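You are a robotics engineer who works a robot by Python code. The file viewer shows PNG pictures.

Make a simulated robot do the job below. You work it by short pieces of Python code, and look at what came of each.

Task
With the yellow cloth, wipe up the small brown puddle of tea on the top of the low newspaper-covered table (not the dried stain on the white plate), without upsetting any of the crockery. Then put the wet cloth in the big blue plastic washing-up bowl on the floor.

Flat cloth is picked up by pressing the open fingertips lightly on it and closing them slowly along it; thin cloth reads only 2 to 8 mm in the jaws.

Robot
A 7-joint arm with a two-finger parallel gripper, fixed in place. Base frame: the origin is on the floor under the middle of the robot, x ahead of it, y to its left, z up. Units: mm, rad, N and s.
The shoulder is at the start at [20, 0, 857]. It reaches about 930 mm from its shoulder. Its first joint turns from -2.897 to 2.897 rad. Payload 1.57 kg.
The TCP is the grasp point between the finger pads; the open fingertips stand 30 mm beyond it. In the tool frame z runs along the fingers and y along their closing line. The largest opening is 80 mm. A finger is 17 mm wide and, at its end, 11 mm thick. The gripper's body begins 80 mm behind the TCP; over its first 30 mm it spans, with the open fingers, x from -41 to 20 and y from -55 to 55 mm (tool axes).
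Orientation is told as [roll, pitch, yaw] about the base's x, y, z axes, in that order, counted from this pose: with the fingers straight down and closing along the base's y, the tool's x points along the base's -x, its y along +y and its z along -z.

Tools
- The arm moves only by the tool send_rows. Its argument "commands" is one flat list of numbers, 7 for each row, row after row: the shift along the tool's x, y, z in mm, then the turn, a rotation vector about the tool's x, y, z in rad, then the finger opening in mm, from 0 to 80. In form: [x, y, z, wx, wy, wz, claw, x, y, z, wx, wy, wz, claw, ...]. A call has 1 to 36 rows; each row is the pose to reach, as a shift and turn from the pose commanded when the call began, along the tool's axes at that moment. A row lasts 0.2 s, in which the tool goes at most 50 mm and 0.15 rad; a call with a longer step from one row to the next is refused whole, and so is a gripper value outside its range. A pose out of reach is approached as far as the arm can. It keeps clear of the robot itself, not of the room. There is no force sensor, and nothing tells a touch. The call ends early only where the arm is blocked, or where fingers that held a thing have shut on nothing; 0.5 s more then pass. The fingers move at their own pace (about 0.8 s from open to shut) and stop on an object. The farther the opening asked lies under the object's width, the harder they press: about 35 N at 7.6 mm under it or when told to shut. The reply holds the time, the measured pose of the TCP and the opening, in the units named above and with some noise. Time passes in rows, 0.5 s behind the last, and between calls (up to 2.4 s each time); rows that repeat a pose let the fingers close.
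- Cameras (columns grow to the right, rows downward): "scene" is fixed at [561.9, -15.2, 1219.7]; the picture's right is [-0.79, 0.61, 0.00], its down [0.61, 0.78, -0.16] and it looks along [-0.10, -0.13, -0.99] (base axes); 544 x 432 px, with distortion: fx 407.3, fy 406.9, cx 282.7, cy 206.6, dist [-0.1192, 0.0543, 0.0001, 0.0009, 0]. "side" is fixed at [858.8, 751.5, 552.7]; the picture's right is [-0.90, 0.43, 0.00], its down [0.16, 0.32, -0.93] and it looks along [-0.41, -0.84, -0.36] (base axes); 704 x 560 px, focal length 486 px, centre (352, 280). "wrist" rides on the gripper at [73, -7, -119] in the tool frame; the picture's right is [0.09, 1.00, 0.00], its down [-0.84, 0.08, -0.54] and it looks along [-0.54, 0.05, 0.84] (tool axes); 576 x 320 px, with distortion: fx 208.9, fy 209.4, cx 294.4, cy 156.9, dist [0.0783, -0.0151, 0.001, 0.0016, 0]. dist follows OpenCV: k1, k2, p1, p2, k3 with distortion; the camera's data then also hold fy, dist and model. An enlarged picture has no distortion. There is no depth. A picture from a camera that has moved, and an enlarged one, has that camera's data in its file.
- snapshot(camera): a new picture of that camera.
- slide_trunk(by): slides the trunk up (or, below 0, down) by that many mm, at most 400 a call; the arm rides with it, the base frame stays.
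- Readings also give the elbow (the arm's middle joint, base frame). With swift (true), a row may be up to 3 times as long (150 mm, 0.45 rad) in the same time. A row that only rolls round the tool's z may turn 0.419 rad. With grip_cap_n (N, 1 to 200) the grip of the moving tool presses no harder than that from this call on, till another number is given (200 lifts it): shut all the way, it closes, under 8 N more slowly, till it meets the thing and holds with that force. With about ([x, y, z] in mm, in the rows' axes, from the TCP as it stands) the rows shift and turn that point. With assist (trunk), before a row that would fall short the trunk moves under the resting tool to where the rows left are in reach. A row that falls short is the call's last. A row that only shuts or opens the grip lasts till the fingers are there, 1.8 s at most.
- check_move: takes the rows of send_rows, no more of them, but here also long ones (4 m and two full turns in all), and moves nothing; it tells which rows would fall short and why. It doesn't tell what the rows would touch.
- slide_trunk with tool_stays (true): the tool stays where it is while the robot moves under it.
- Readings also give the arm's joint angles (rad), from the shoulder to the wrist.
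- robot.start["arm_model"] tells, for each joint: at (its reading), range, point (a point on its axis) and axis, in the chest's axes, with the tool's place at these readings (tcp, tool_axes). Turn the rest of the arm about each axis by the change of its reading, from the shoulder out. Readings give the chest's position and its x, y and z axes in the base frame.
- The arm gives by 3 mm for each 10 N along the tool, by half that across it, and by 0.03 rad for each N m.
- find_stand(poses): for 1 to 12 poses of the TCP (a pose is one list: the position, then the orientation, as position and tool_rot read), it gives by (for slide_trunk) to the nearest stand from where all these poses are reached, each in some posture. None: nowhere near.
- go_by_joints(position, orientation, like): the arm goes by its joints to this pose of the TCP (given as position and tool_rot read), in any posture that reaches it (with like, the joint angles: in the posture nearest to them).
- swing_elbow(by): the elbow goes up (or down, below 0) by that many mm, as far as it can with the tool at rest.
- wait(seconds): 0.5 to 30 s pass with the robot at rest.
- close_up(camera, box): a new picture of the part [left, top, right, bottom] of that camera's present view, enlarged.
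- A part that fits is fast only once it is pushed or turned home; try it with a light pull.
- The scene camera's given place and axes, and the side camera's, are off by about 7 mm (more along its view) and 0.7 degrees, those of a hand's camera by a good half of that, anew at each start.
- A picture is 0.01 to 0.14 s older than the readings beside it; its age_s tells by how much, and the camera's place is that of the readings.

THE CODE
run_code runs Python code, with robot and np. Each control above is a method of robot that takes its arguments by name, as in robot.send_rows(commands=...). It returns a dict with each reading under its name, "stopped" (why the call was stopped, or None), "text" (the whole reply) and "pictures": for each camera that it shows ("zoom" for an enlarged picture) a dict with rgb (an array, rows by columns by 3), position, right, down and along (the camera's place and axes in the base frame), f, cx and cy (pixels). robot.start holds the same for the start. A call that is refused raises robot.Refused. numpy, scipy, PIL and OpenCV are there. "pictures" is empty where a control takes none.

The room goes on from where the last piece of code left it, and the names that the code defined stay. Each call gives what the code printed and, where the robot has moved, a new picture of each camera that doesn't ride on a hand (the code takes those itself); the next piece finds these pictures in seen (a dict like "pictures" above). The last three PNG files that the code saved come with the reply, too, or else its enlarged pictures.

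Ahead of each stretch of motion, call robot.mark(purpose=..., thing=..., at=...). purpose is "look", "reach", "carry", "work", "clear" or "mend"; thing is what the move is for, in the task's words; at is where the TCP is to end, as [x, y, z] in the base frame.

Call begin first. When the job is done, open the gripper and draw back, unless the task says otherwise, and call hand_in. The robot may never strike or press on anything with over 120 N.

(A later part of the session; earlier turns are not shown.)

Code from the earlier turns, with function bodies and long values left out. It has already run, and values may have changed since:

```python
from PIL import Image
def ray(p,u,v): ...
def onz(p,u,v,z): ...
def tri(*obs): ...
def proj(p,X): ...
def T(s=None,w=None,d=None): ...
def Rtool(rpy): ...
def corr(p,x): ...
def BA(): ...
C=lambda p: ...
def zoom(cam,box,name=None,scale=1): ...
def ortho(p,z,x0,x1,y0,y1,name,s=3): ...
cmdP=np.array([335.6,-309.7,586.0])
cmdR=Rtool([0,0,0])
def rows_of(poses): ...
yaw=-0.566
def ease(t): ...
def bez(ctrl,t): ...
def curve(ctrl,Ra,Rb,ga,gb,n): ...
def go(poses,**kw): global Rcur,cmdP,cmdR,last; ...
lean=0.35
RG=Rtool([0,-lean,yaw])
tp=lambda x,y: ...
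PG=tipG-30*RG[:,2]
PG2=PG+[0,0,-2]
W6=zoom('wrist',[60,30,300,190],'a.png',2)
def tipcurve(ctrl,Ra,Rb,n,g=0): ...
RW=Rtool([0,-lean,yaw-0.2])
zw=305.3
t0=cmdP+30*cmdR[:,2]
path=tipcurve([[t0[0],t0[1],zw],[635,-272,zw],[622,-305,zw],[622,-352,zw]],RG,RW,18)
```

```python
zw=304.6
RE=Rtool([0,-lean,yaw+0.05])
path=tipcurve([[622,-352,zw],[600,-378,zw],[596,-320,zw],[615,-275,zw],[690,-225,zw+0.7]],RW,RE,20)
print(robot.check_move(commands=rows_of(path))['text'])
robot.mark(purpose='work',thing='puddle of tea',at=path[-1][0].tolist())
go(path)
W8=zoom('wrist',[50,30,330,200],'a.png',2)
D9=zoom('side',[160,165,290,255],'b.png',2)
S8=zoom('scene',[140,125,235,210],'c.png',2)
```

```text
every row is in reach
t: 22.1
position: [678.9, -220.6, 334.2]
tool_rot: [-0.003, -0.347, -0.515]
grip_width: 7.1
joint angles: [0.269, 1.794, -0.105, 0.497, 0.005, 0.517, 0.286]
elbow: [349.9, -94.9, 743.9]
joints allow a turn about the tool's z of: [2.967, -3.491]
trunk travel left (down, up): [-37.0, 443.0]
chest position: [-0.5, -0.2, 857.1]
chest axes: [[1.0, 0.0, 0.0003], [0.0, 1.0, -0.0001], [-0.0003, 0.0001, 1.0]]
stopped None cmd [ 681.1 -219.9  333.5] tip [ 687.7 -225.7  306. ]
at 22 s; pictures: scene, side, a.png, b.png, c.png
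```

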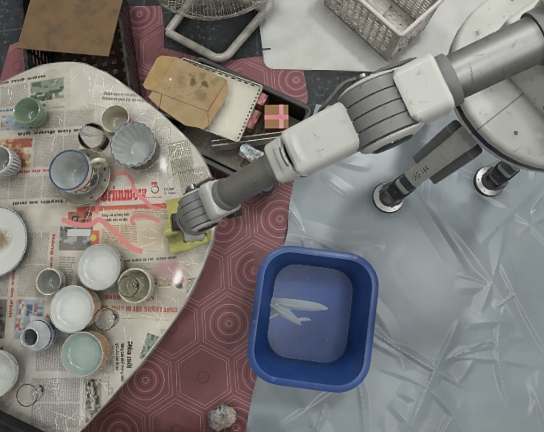

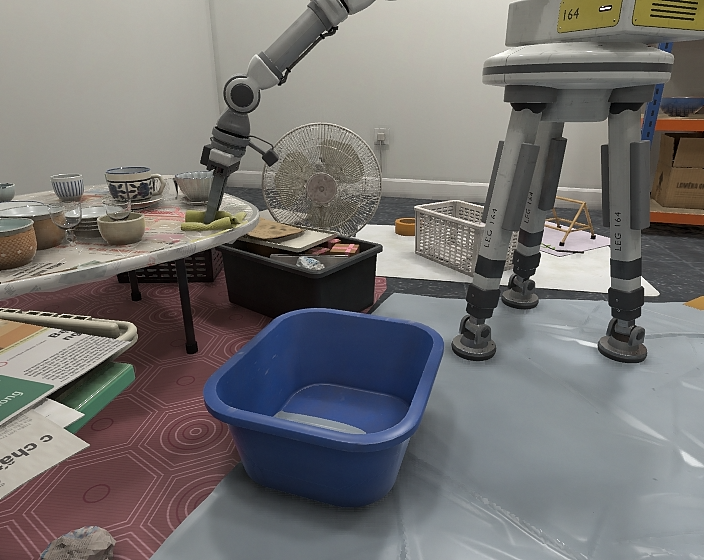

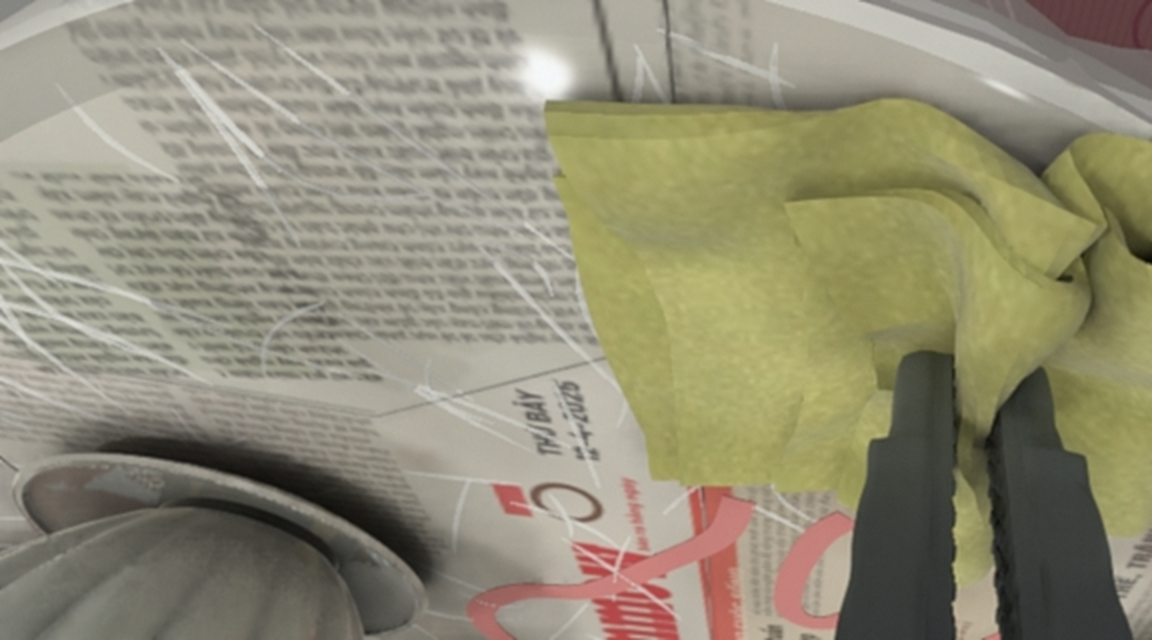

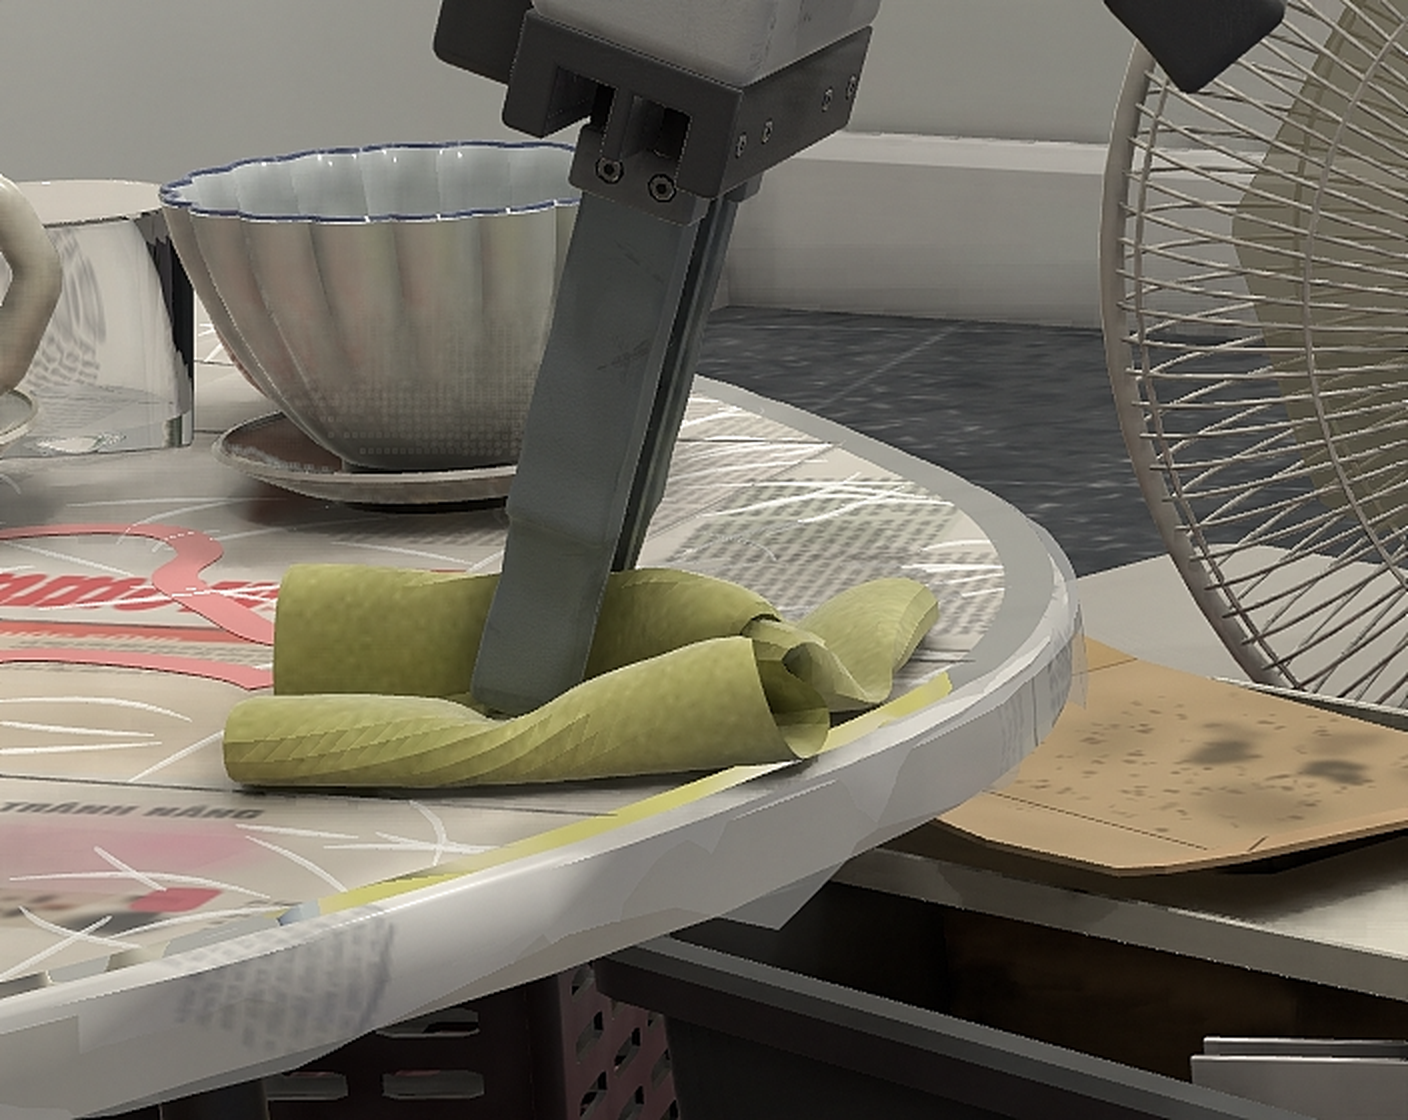

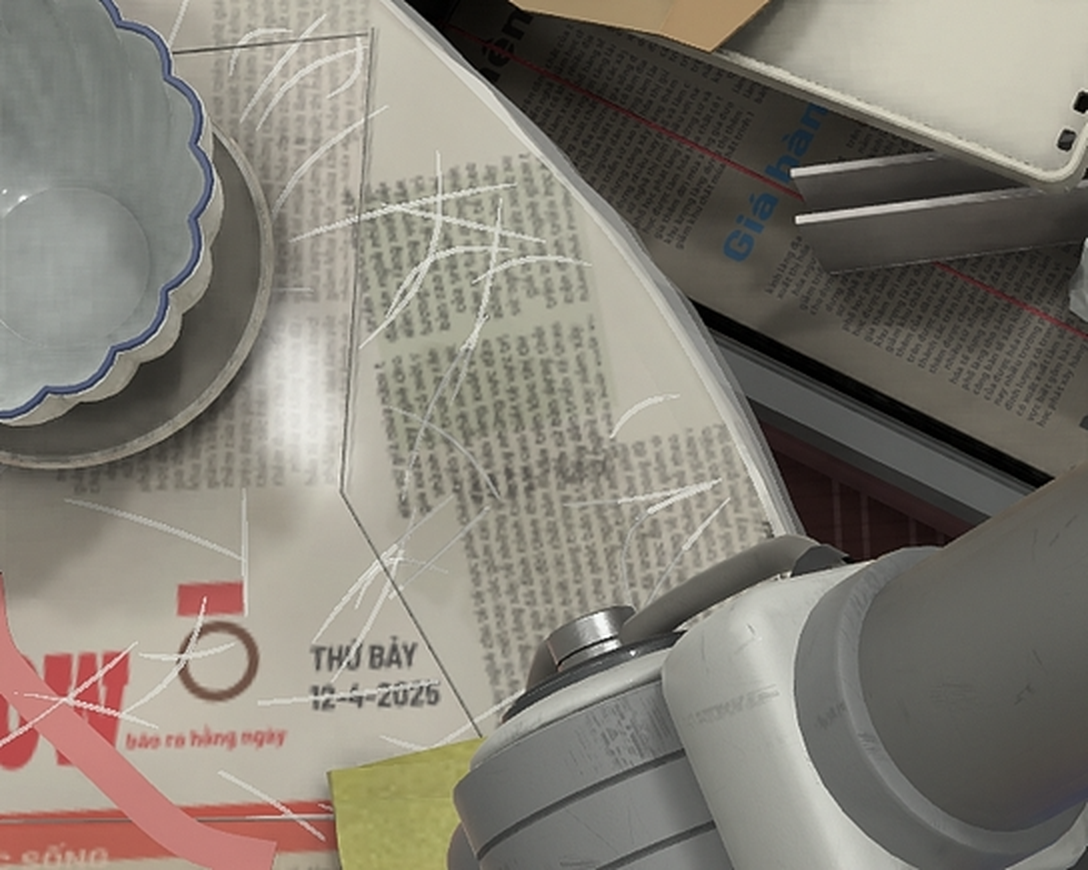

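```python
RB=Rtool([0,-0.45,0.18])
for z in (130,115,100,85):
    print(z,robot.check_move(commands=rows_of([(np.array([575,140,260])-30*RB[:,2],RB,0),(np.array([575,140,z])-30*RB[:,2],RB,0)]))['text'])
t0=cmdP+30*cmdR[:,2]
path=tipcurve([t0,t0+[-10,5,150],[610,0,420],[575,140,400],[575,140,250]],cmdR,RB,22)
print(robot.check_move(commands=rows_of(path))['text'])
robot.mark(purpose='carry',thing='wet cloth to the blue washing-up bowl',at=path[-1][0].tolist())
go(path)
S9=zoom('scene',[120,130,240,290],'a.png',2)
D10=zoom('side',[180,130,480,480],'b.png',1)
W9=robot.snapshot(camera='wrist')['pictures']['wrist'];Image.fromarray(W9['rgb']).resize((1152,640)).save('c.png')
```

```text
130 every row is in reach
115 would fall short: row 2 (row 2: joint 2 at its end (1 is at the shoulder); short by 12.0 mm and 0.0 rad; no clear posture reaches the last pose from here; with assist the robot looks for a place from which the rows are in reach)
100 would fall short: row 2 (row 2: joint 2 at its end (1 is at the shoulder); short by 26.0 mm and 0.0 rad; no clear posture reaches the last pose from here; with assist the robot looks for a place from which the rows are in reach)
85 would fall short: row 2 (row 2: joint 2 at its end (1 is at the shoulder); short by 41.0 mm and 0.0 rad; no clear posture reaches the last pose from here; with assist the robot looks for a place from which the rows are in reach)
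every row is in reach
t: 26.9
position: [561.2, 137.3, 277.1]
tool_rot: [0.0, -0.451, 0.18]
grip_width: 4.9
joint angles: [-0.319, 1.62, -0.072, 1.318, -0.002, -0.243, 0.161]
elbow: [359.9, 108.5, 806.4]
joints allow a turn about the tool's z of: [4.887, -5.061]
trunk travel left (down, up): [-37.0, 443.0]
chest position: [-0.4, -0.3, 857.1]
chest axes: [[1.0, 0.0, 0.0], [0.0, 1.0, 0.0], [0.0, 0.0, 1.0]]
stopped None cmd [562.2 137.7 277. ] tip [574.1 139.6 250.1]
at 27 s; pictures: scene, side, a.png, b.png, c.png
```

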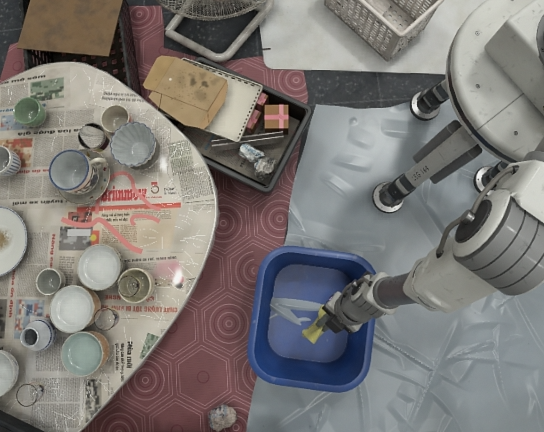

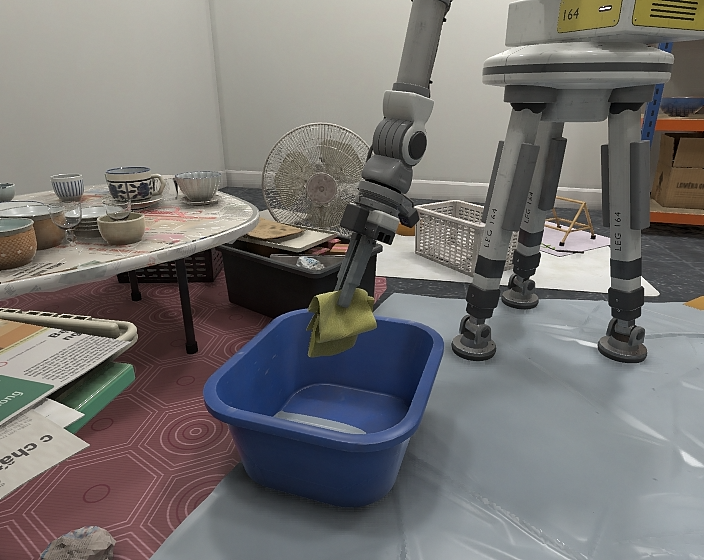

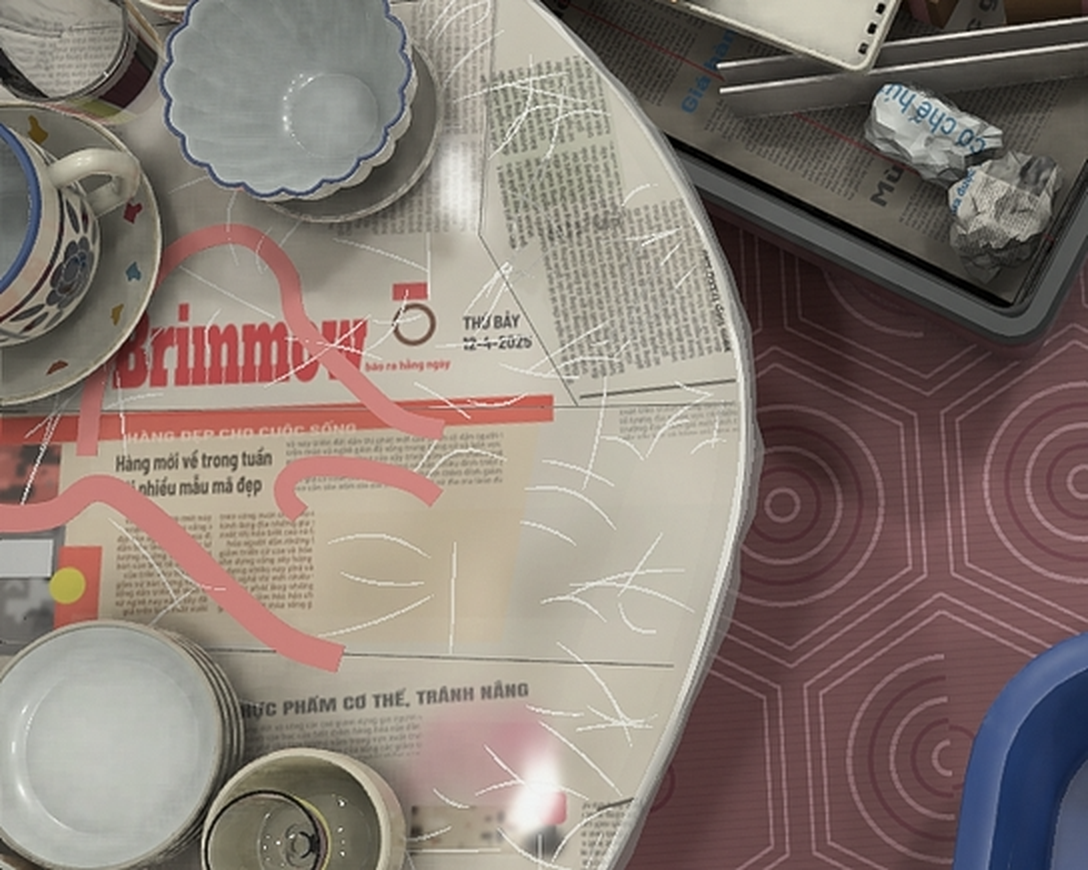

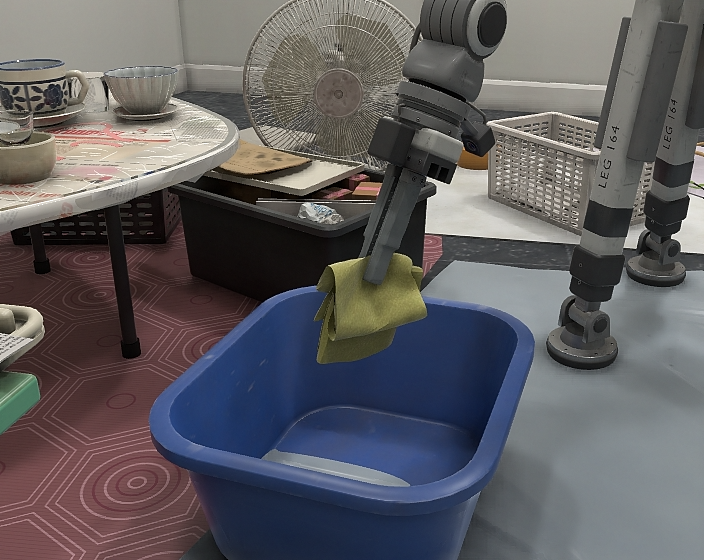

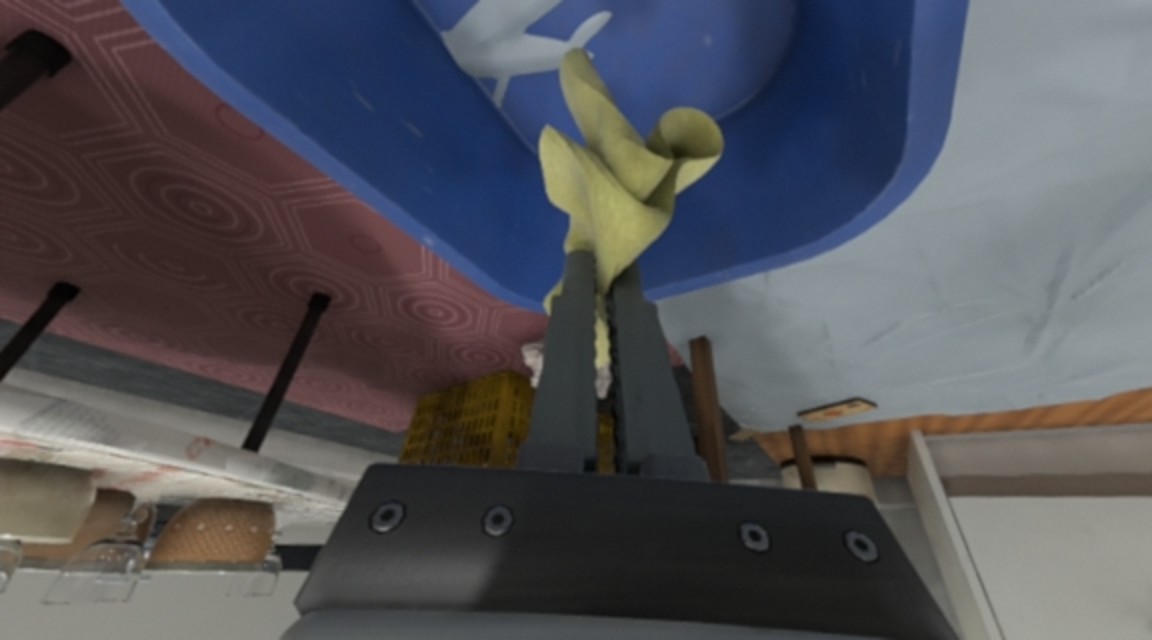

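```python
for ln in (0.4,0.5,0.55):
  for x in (565,550):
    R=Rtool([0,-ln,0.18])
    for z in (115,105,95):
        t=robot.check_move(commands=rows_of([(np.array([x,132,z])-30*R[:,2],R,0)]))['text']
        print(ln,x,z,t[:95],'cam',(np.array([x,132,z])+R@np.array([73,-7,-149])).round())
```

```text
0.4 565 115 would fall short: row 1 (row 1: joint 2 at its end (1 is at the shoulder); short by 5.0 mm and  cam [443. 103. 224.]
0.4 565 105 would fall short: row 1 (row 1: joint 2 at its end (1 is at the shoulder); short by 16.0 mm and cam [443. 103. 214.]
0.4 565 95 would fall short: row 1 (row 1: joint 2 at its end (1 is at the shoulder); short by 26.0 mm and cam [443. 103. 204.]
0.4 550 115 every row is in reach cam [428. 103. 224.]
0.4 550 105 would fall short: row 1 (row 1: joint 2 at its end (1 is at the shoulder); short by 9.0 mm and  cam [428. 103. 214.]
0.4 550 95 would fall short: row 1 (row 1: joint 2 at its end (1 is at the shoulder); short by 20.0 mm and cam [428. 103. 204.]
0.5 565 115 would fall short: row 1 (row 1: joint 2 at its end (1 is at the shoulder); short by 6.0 mm and  cam [433. 101. 211.]
0.5 565 105 would fall short: row 1 (row 1: joint 2 at its end (1 is at the shoulder); short by 17.0 mm and cam [433. 101. 201.]
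0.5 565 95 would fall short: row 1 (row 1: joint 2 at its end (1 is at the shoulder); short by 27.0 mm and cam [433. 101. 191.]
0.5 550 115 every row is in reach cam [418. 101. 211.]
0.5 550 105 would fall short: row 1 (row 1: joint 2 at its end (1 is at the shoulder); short by 11.0 mm and cam [418. 101. 201.]
0.5 550 95 would fall short: row 1 (row 1: joint 2 at its end (1 is at the shoulder); short by 21.0 mm and cam [418. 101. 191.]
0.55 565 115 would fall short: row 1 (row 1: joint 2 at its end (1 is at the shoulder); short by 8.0 mm and  cam [428. 100. 204.]
0.55 565 105 would fall short: row 1 (row 1: joint 2 at its end (1 is at the shoulder); short by 17.0 mm and cam [428. 100. 194.]
0.55 565 95 would fall short: row 1 (row 1: joint 2 at its end (1 is at the shoulder); short by 28.0 mm and cam [428. 100. 184.]
0.55 550 115 every row is in reach cam [413. 100. 204.]
0.55 550 105 would fall short: row 1 (row 1: joint 2 at its end (1 is at the shoulder); short by 13.0 mm and cam [413. 100. 194.]
0.55 550 95 would fall short: row 1 (row 1: joint 2 at its end (1 is at the shoulder); short by 23.0 mm and cam [413. 100. 184.]
at 27 s; pictures: scene, side
```

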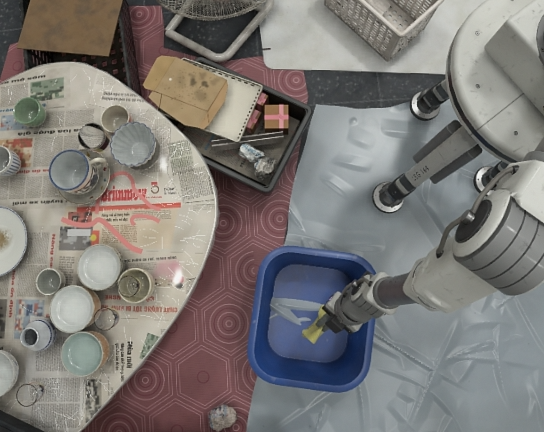

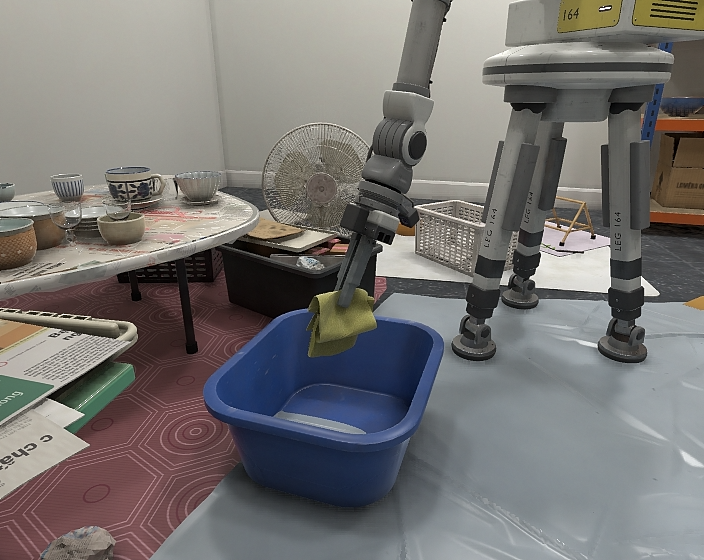

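```python
RL=Rtool([0,-0.42,0.18])
path=tipcurve([cmdP+30*cmdR[:,2],[560,134,123]],cmdR,RL,7)
print(robot.check_move(commands=rows_of(path))['text'])
robot.mark(purpose='carry',thing='wet cloth into the blue washing-up bowl',at=(path[-1][0]+[0,0,-35]).tolist())
go(path)
r=robot.slide_trunk(by=-35);print(r['text']);cmdP=cmdP+[0,0,-35]
D11=zoom('side',[190,270,470,510],'b.png',1)
```

```text
every row is in reach
t: 29.1
position: [546.9, 131.8, 150.3]
tool_rot: [0.003, -0.425, 0.177]
grip_width: 4.9
joint angles: [-0.298, 2.035, -0.077, 0.773, 0.01, -0.089, 0.159]
elbow: [313.4, 89.7, 664.5]
joints allow a turn about the tool's z of: [4.363, -4.363]
trunk travel left (down, up): [-37.0, 443.0]
chest position: [-0.4, -0.3, 857.1]
chest axes: [[1.0, 0.0, 0.0], [0.0, 1.0, 0.0], [0.0, 0.0, 1.0]]
stopped None cmd [548.  131.8 150.4] tip [559.1 134.1 123. ]
t: 30.2
position: [548.6, 132.0, 116.9]
tool_rot: [0.003, -0.428, 0.178]
grip_width: 4.9
joint angles: [-0.3, 2.035, -0.08, 0.773, -0.005, -0.089, 0.18]
elbow: [313.1, 90.0, 630.4]
trunk travel left (down, up): [-2.0, 478.0]
chest position: [0.4, 0.3, 821.1]
chest axes: [[1.0, 0.0, 0.0], [0.0, 1.0, 0.0], [0.0, 0.0, 1.0]]
at 30 s; pictures: scene, side, b.png
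```

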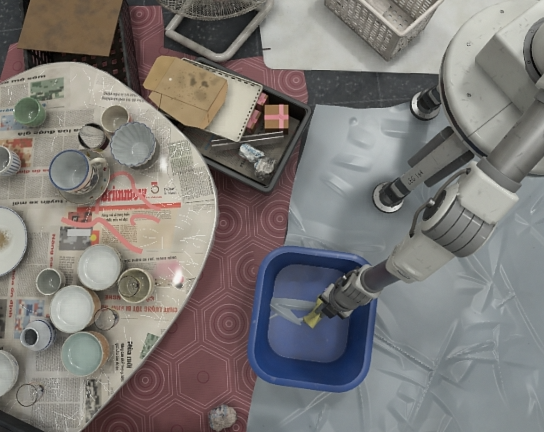

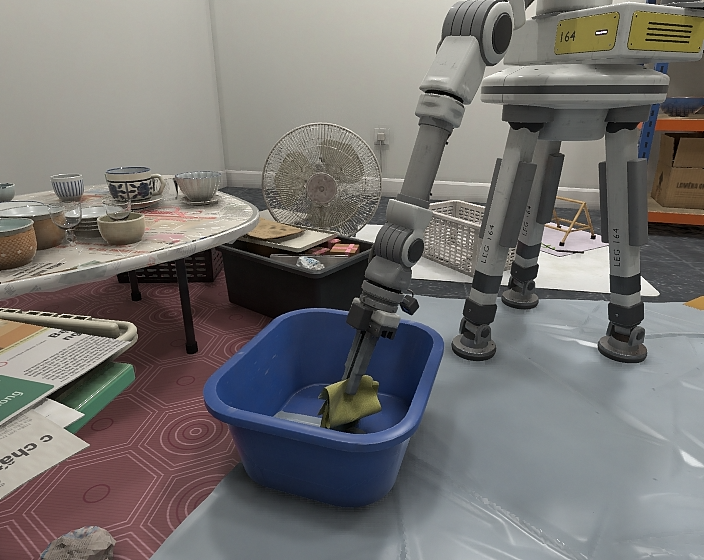

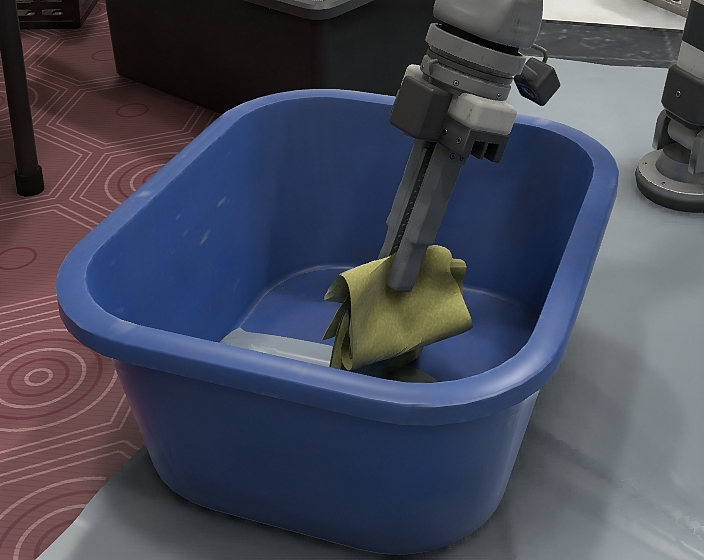

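```python
end=np.array([455,115,370.])
path=[(cmdP,cmdR,70)]+curve([cmdP,cmdP+[-15,-3,150],end],cmdR,cmdR,70,70,10)
print(robot.check_move(commands=rows_of(path))['text'])
robot.mark(purpose='clear',thing='wet cloth',at=end.tolist())
go(path)
zoom('scene',[230,235,400,400],'a.png',2)
fin=robot.snapshot(camera='scene')['pictures']['scene']['rgb'];st=robot.start['pictures']['scene']['rgb']
Image.fromarray(np.hstack([st[50:,:320],fin[50:,:320]])).resize((1280,764),Image.LANCZOS).save('b.png')
zoom('scene',[140,150,235,260],'c.png',2);
```

```text
every row is in reach
t: 33.8
position: [454.5, 113.6, 369.3]
tool_rot: [-0.004, -0.422, 0.177]
grip_width: 70.1
joint angles: [-0.365, 1.213, -0.086, 2.004, -0.012, -0.49, 0.185]
elbow: [345.6, 121.2, 915.7]
joints allow a turn about the tool's z of: [4.887, -4.014]
trunk travel left (down, up): [-2.0, 478.0]
chest position: [0.4, 0.3, 820.6]
chest axes: [[1.0, 0.0, 0.0], [0.0, 1.0, 0.0], [0.0, 0.0, 1.0]]
stopped None cmd [455. 115. 370.] tip [466.6 115.6 341.9]
at 34 s; pictures: scene, side, a.png, b.png, c.png
```

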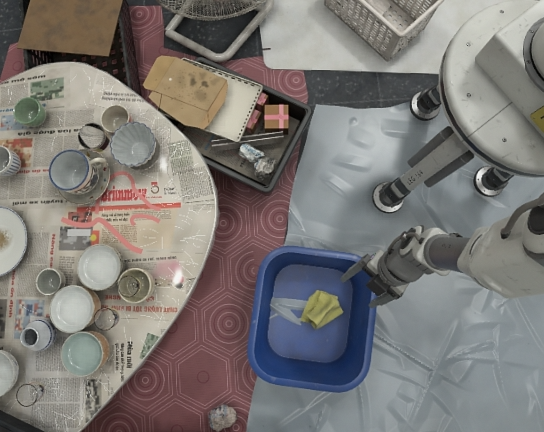

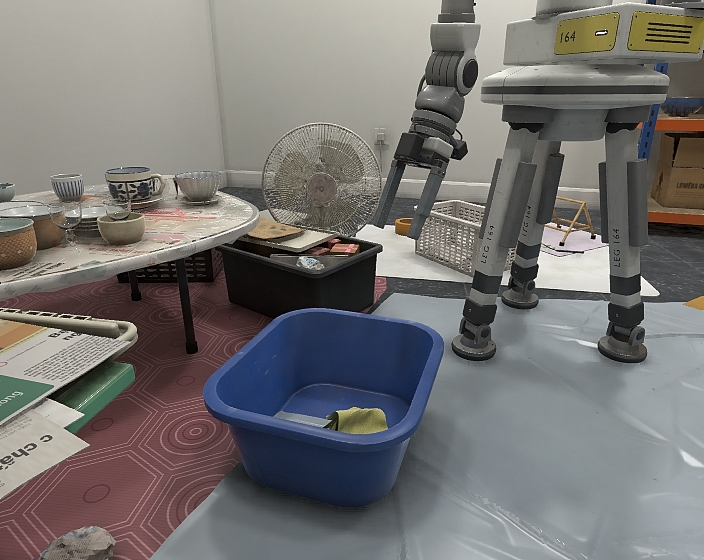

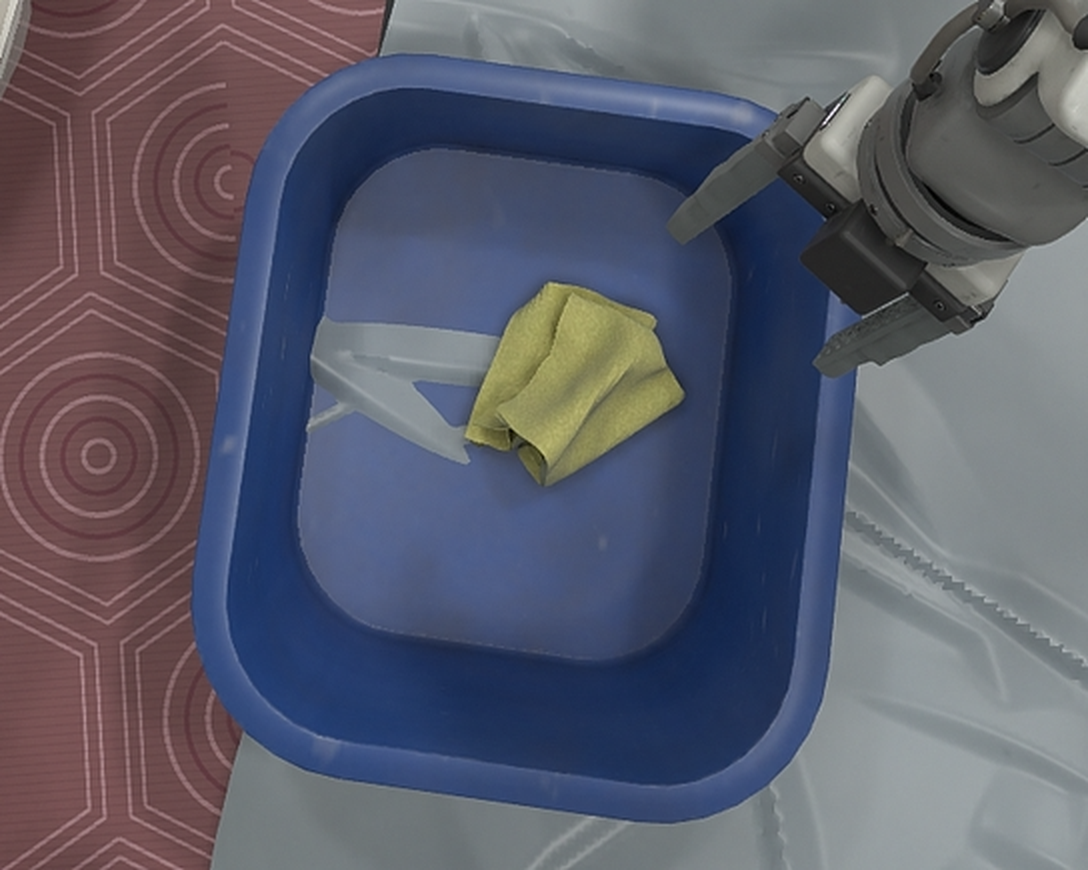

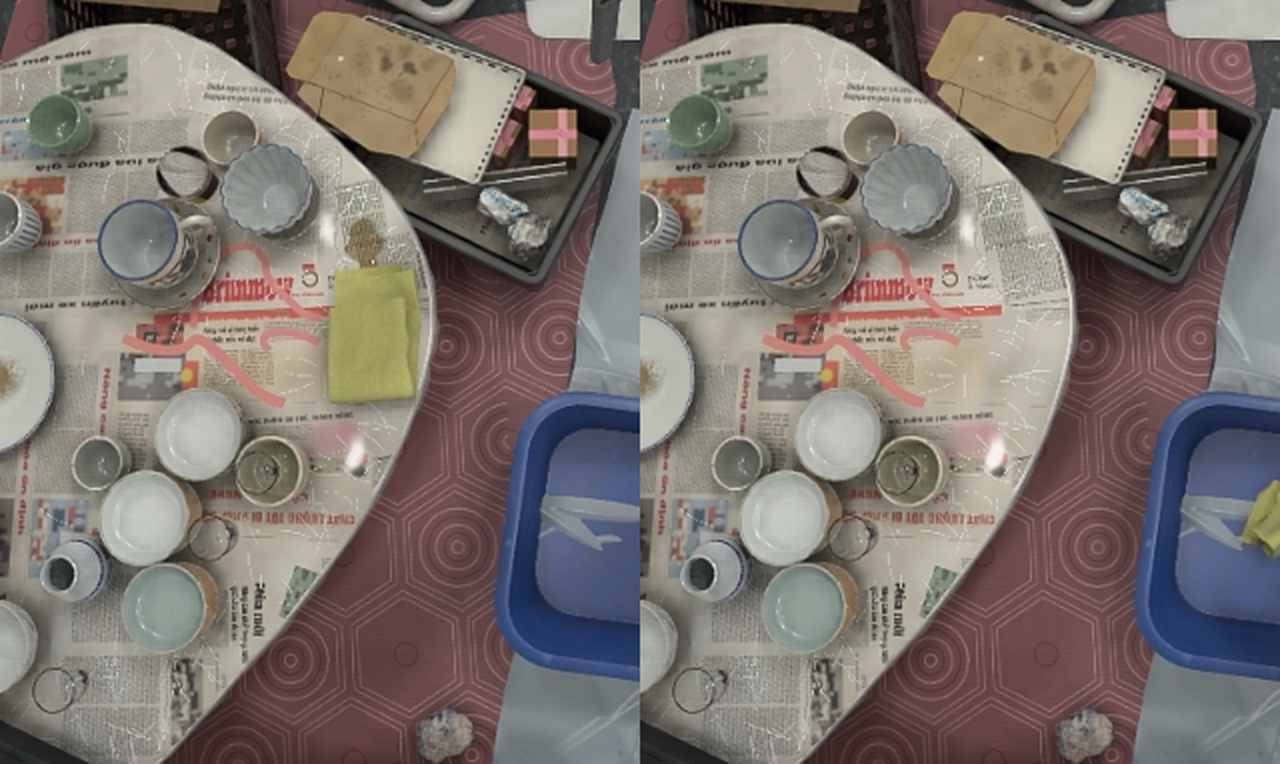

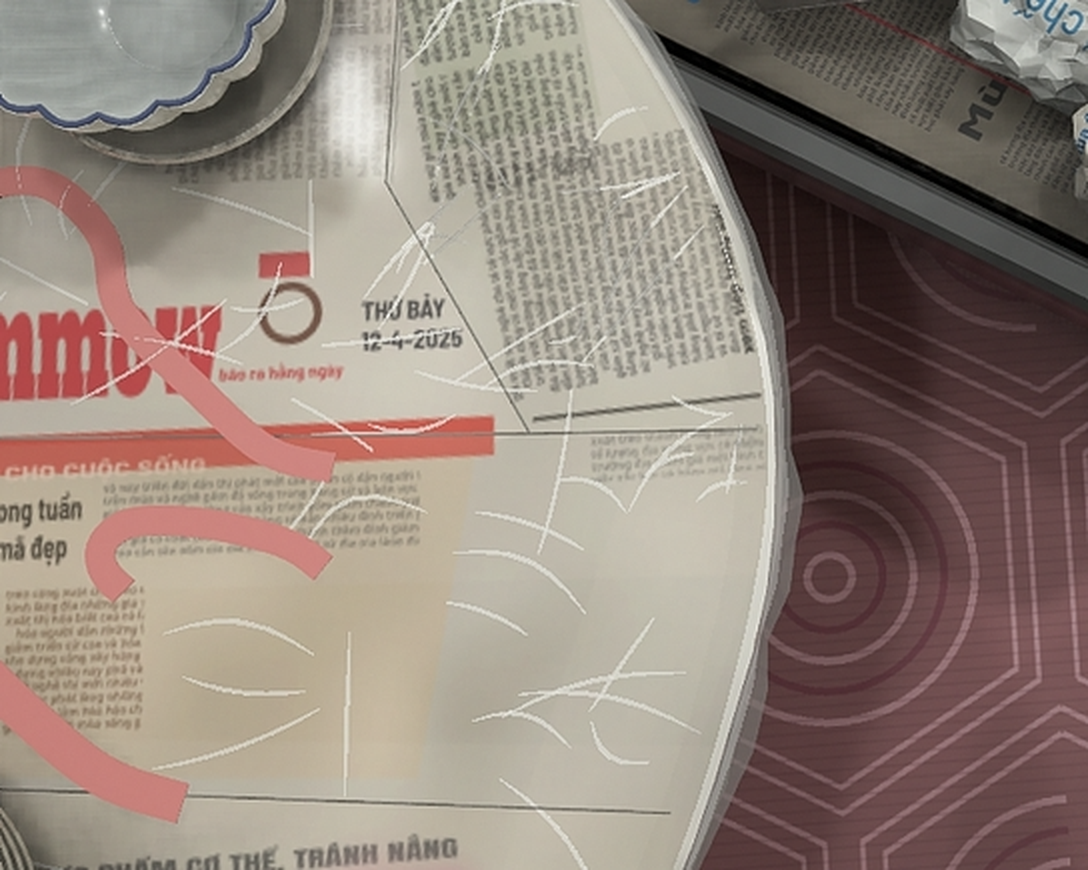

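Request:
hand_in()

```text
Handed in.
```

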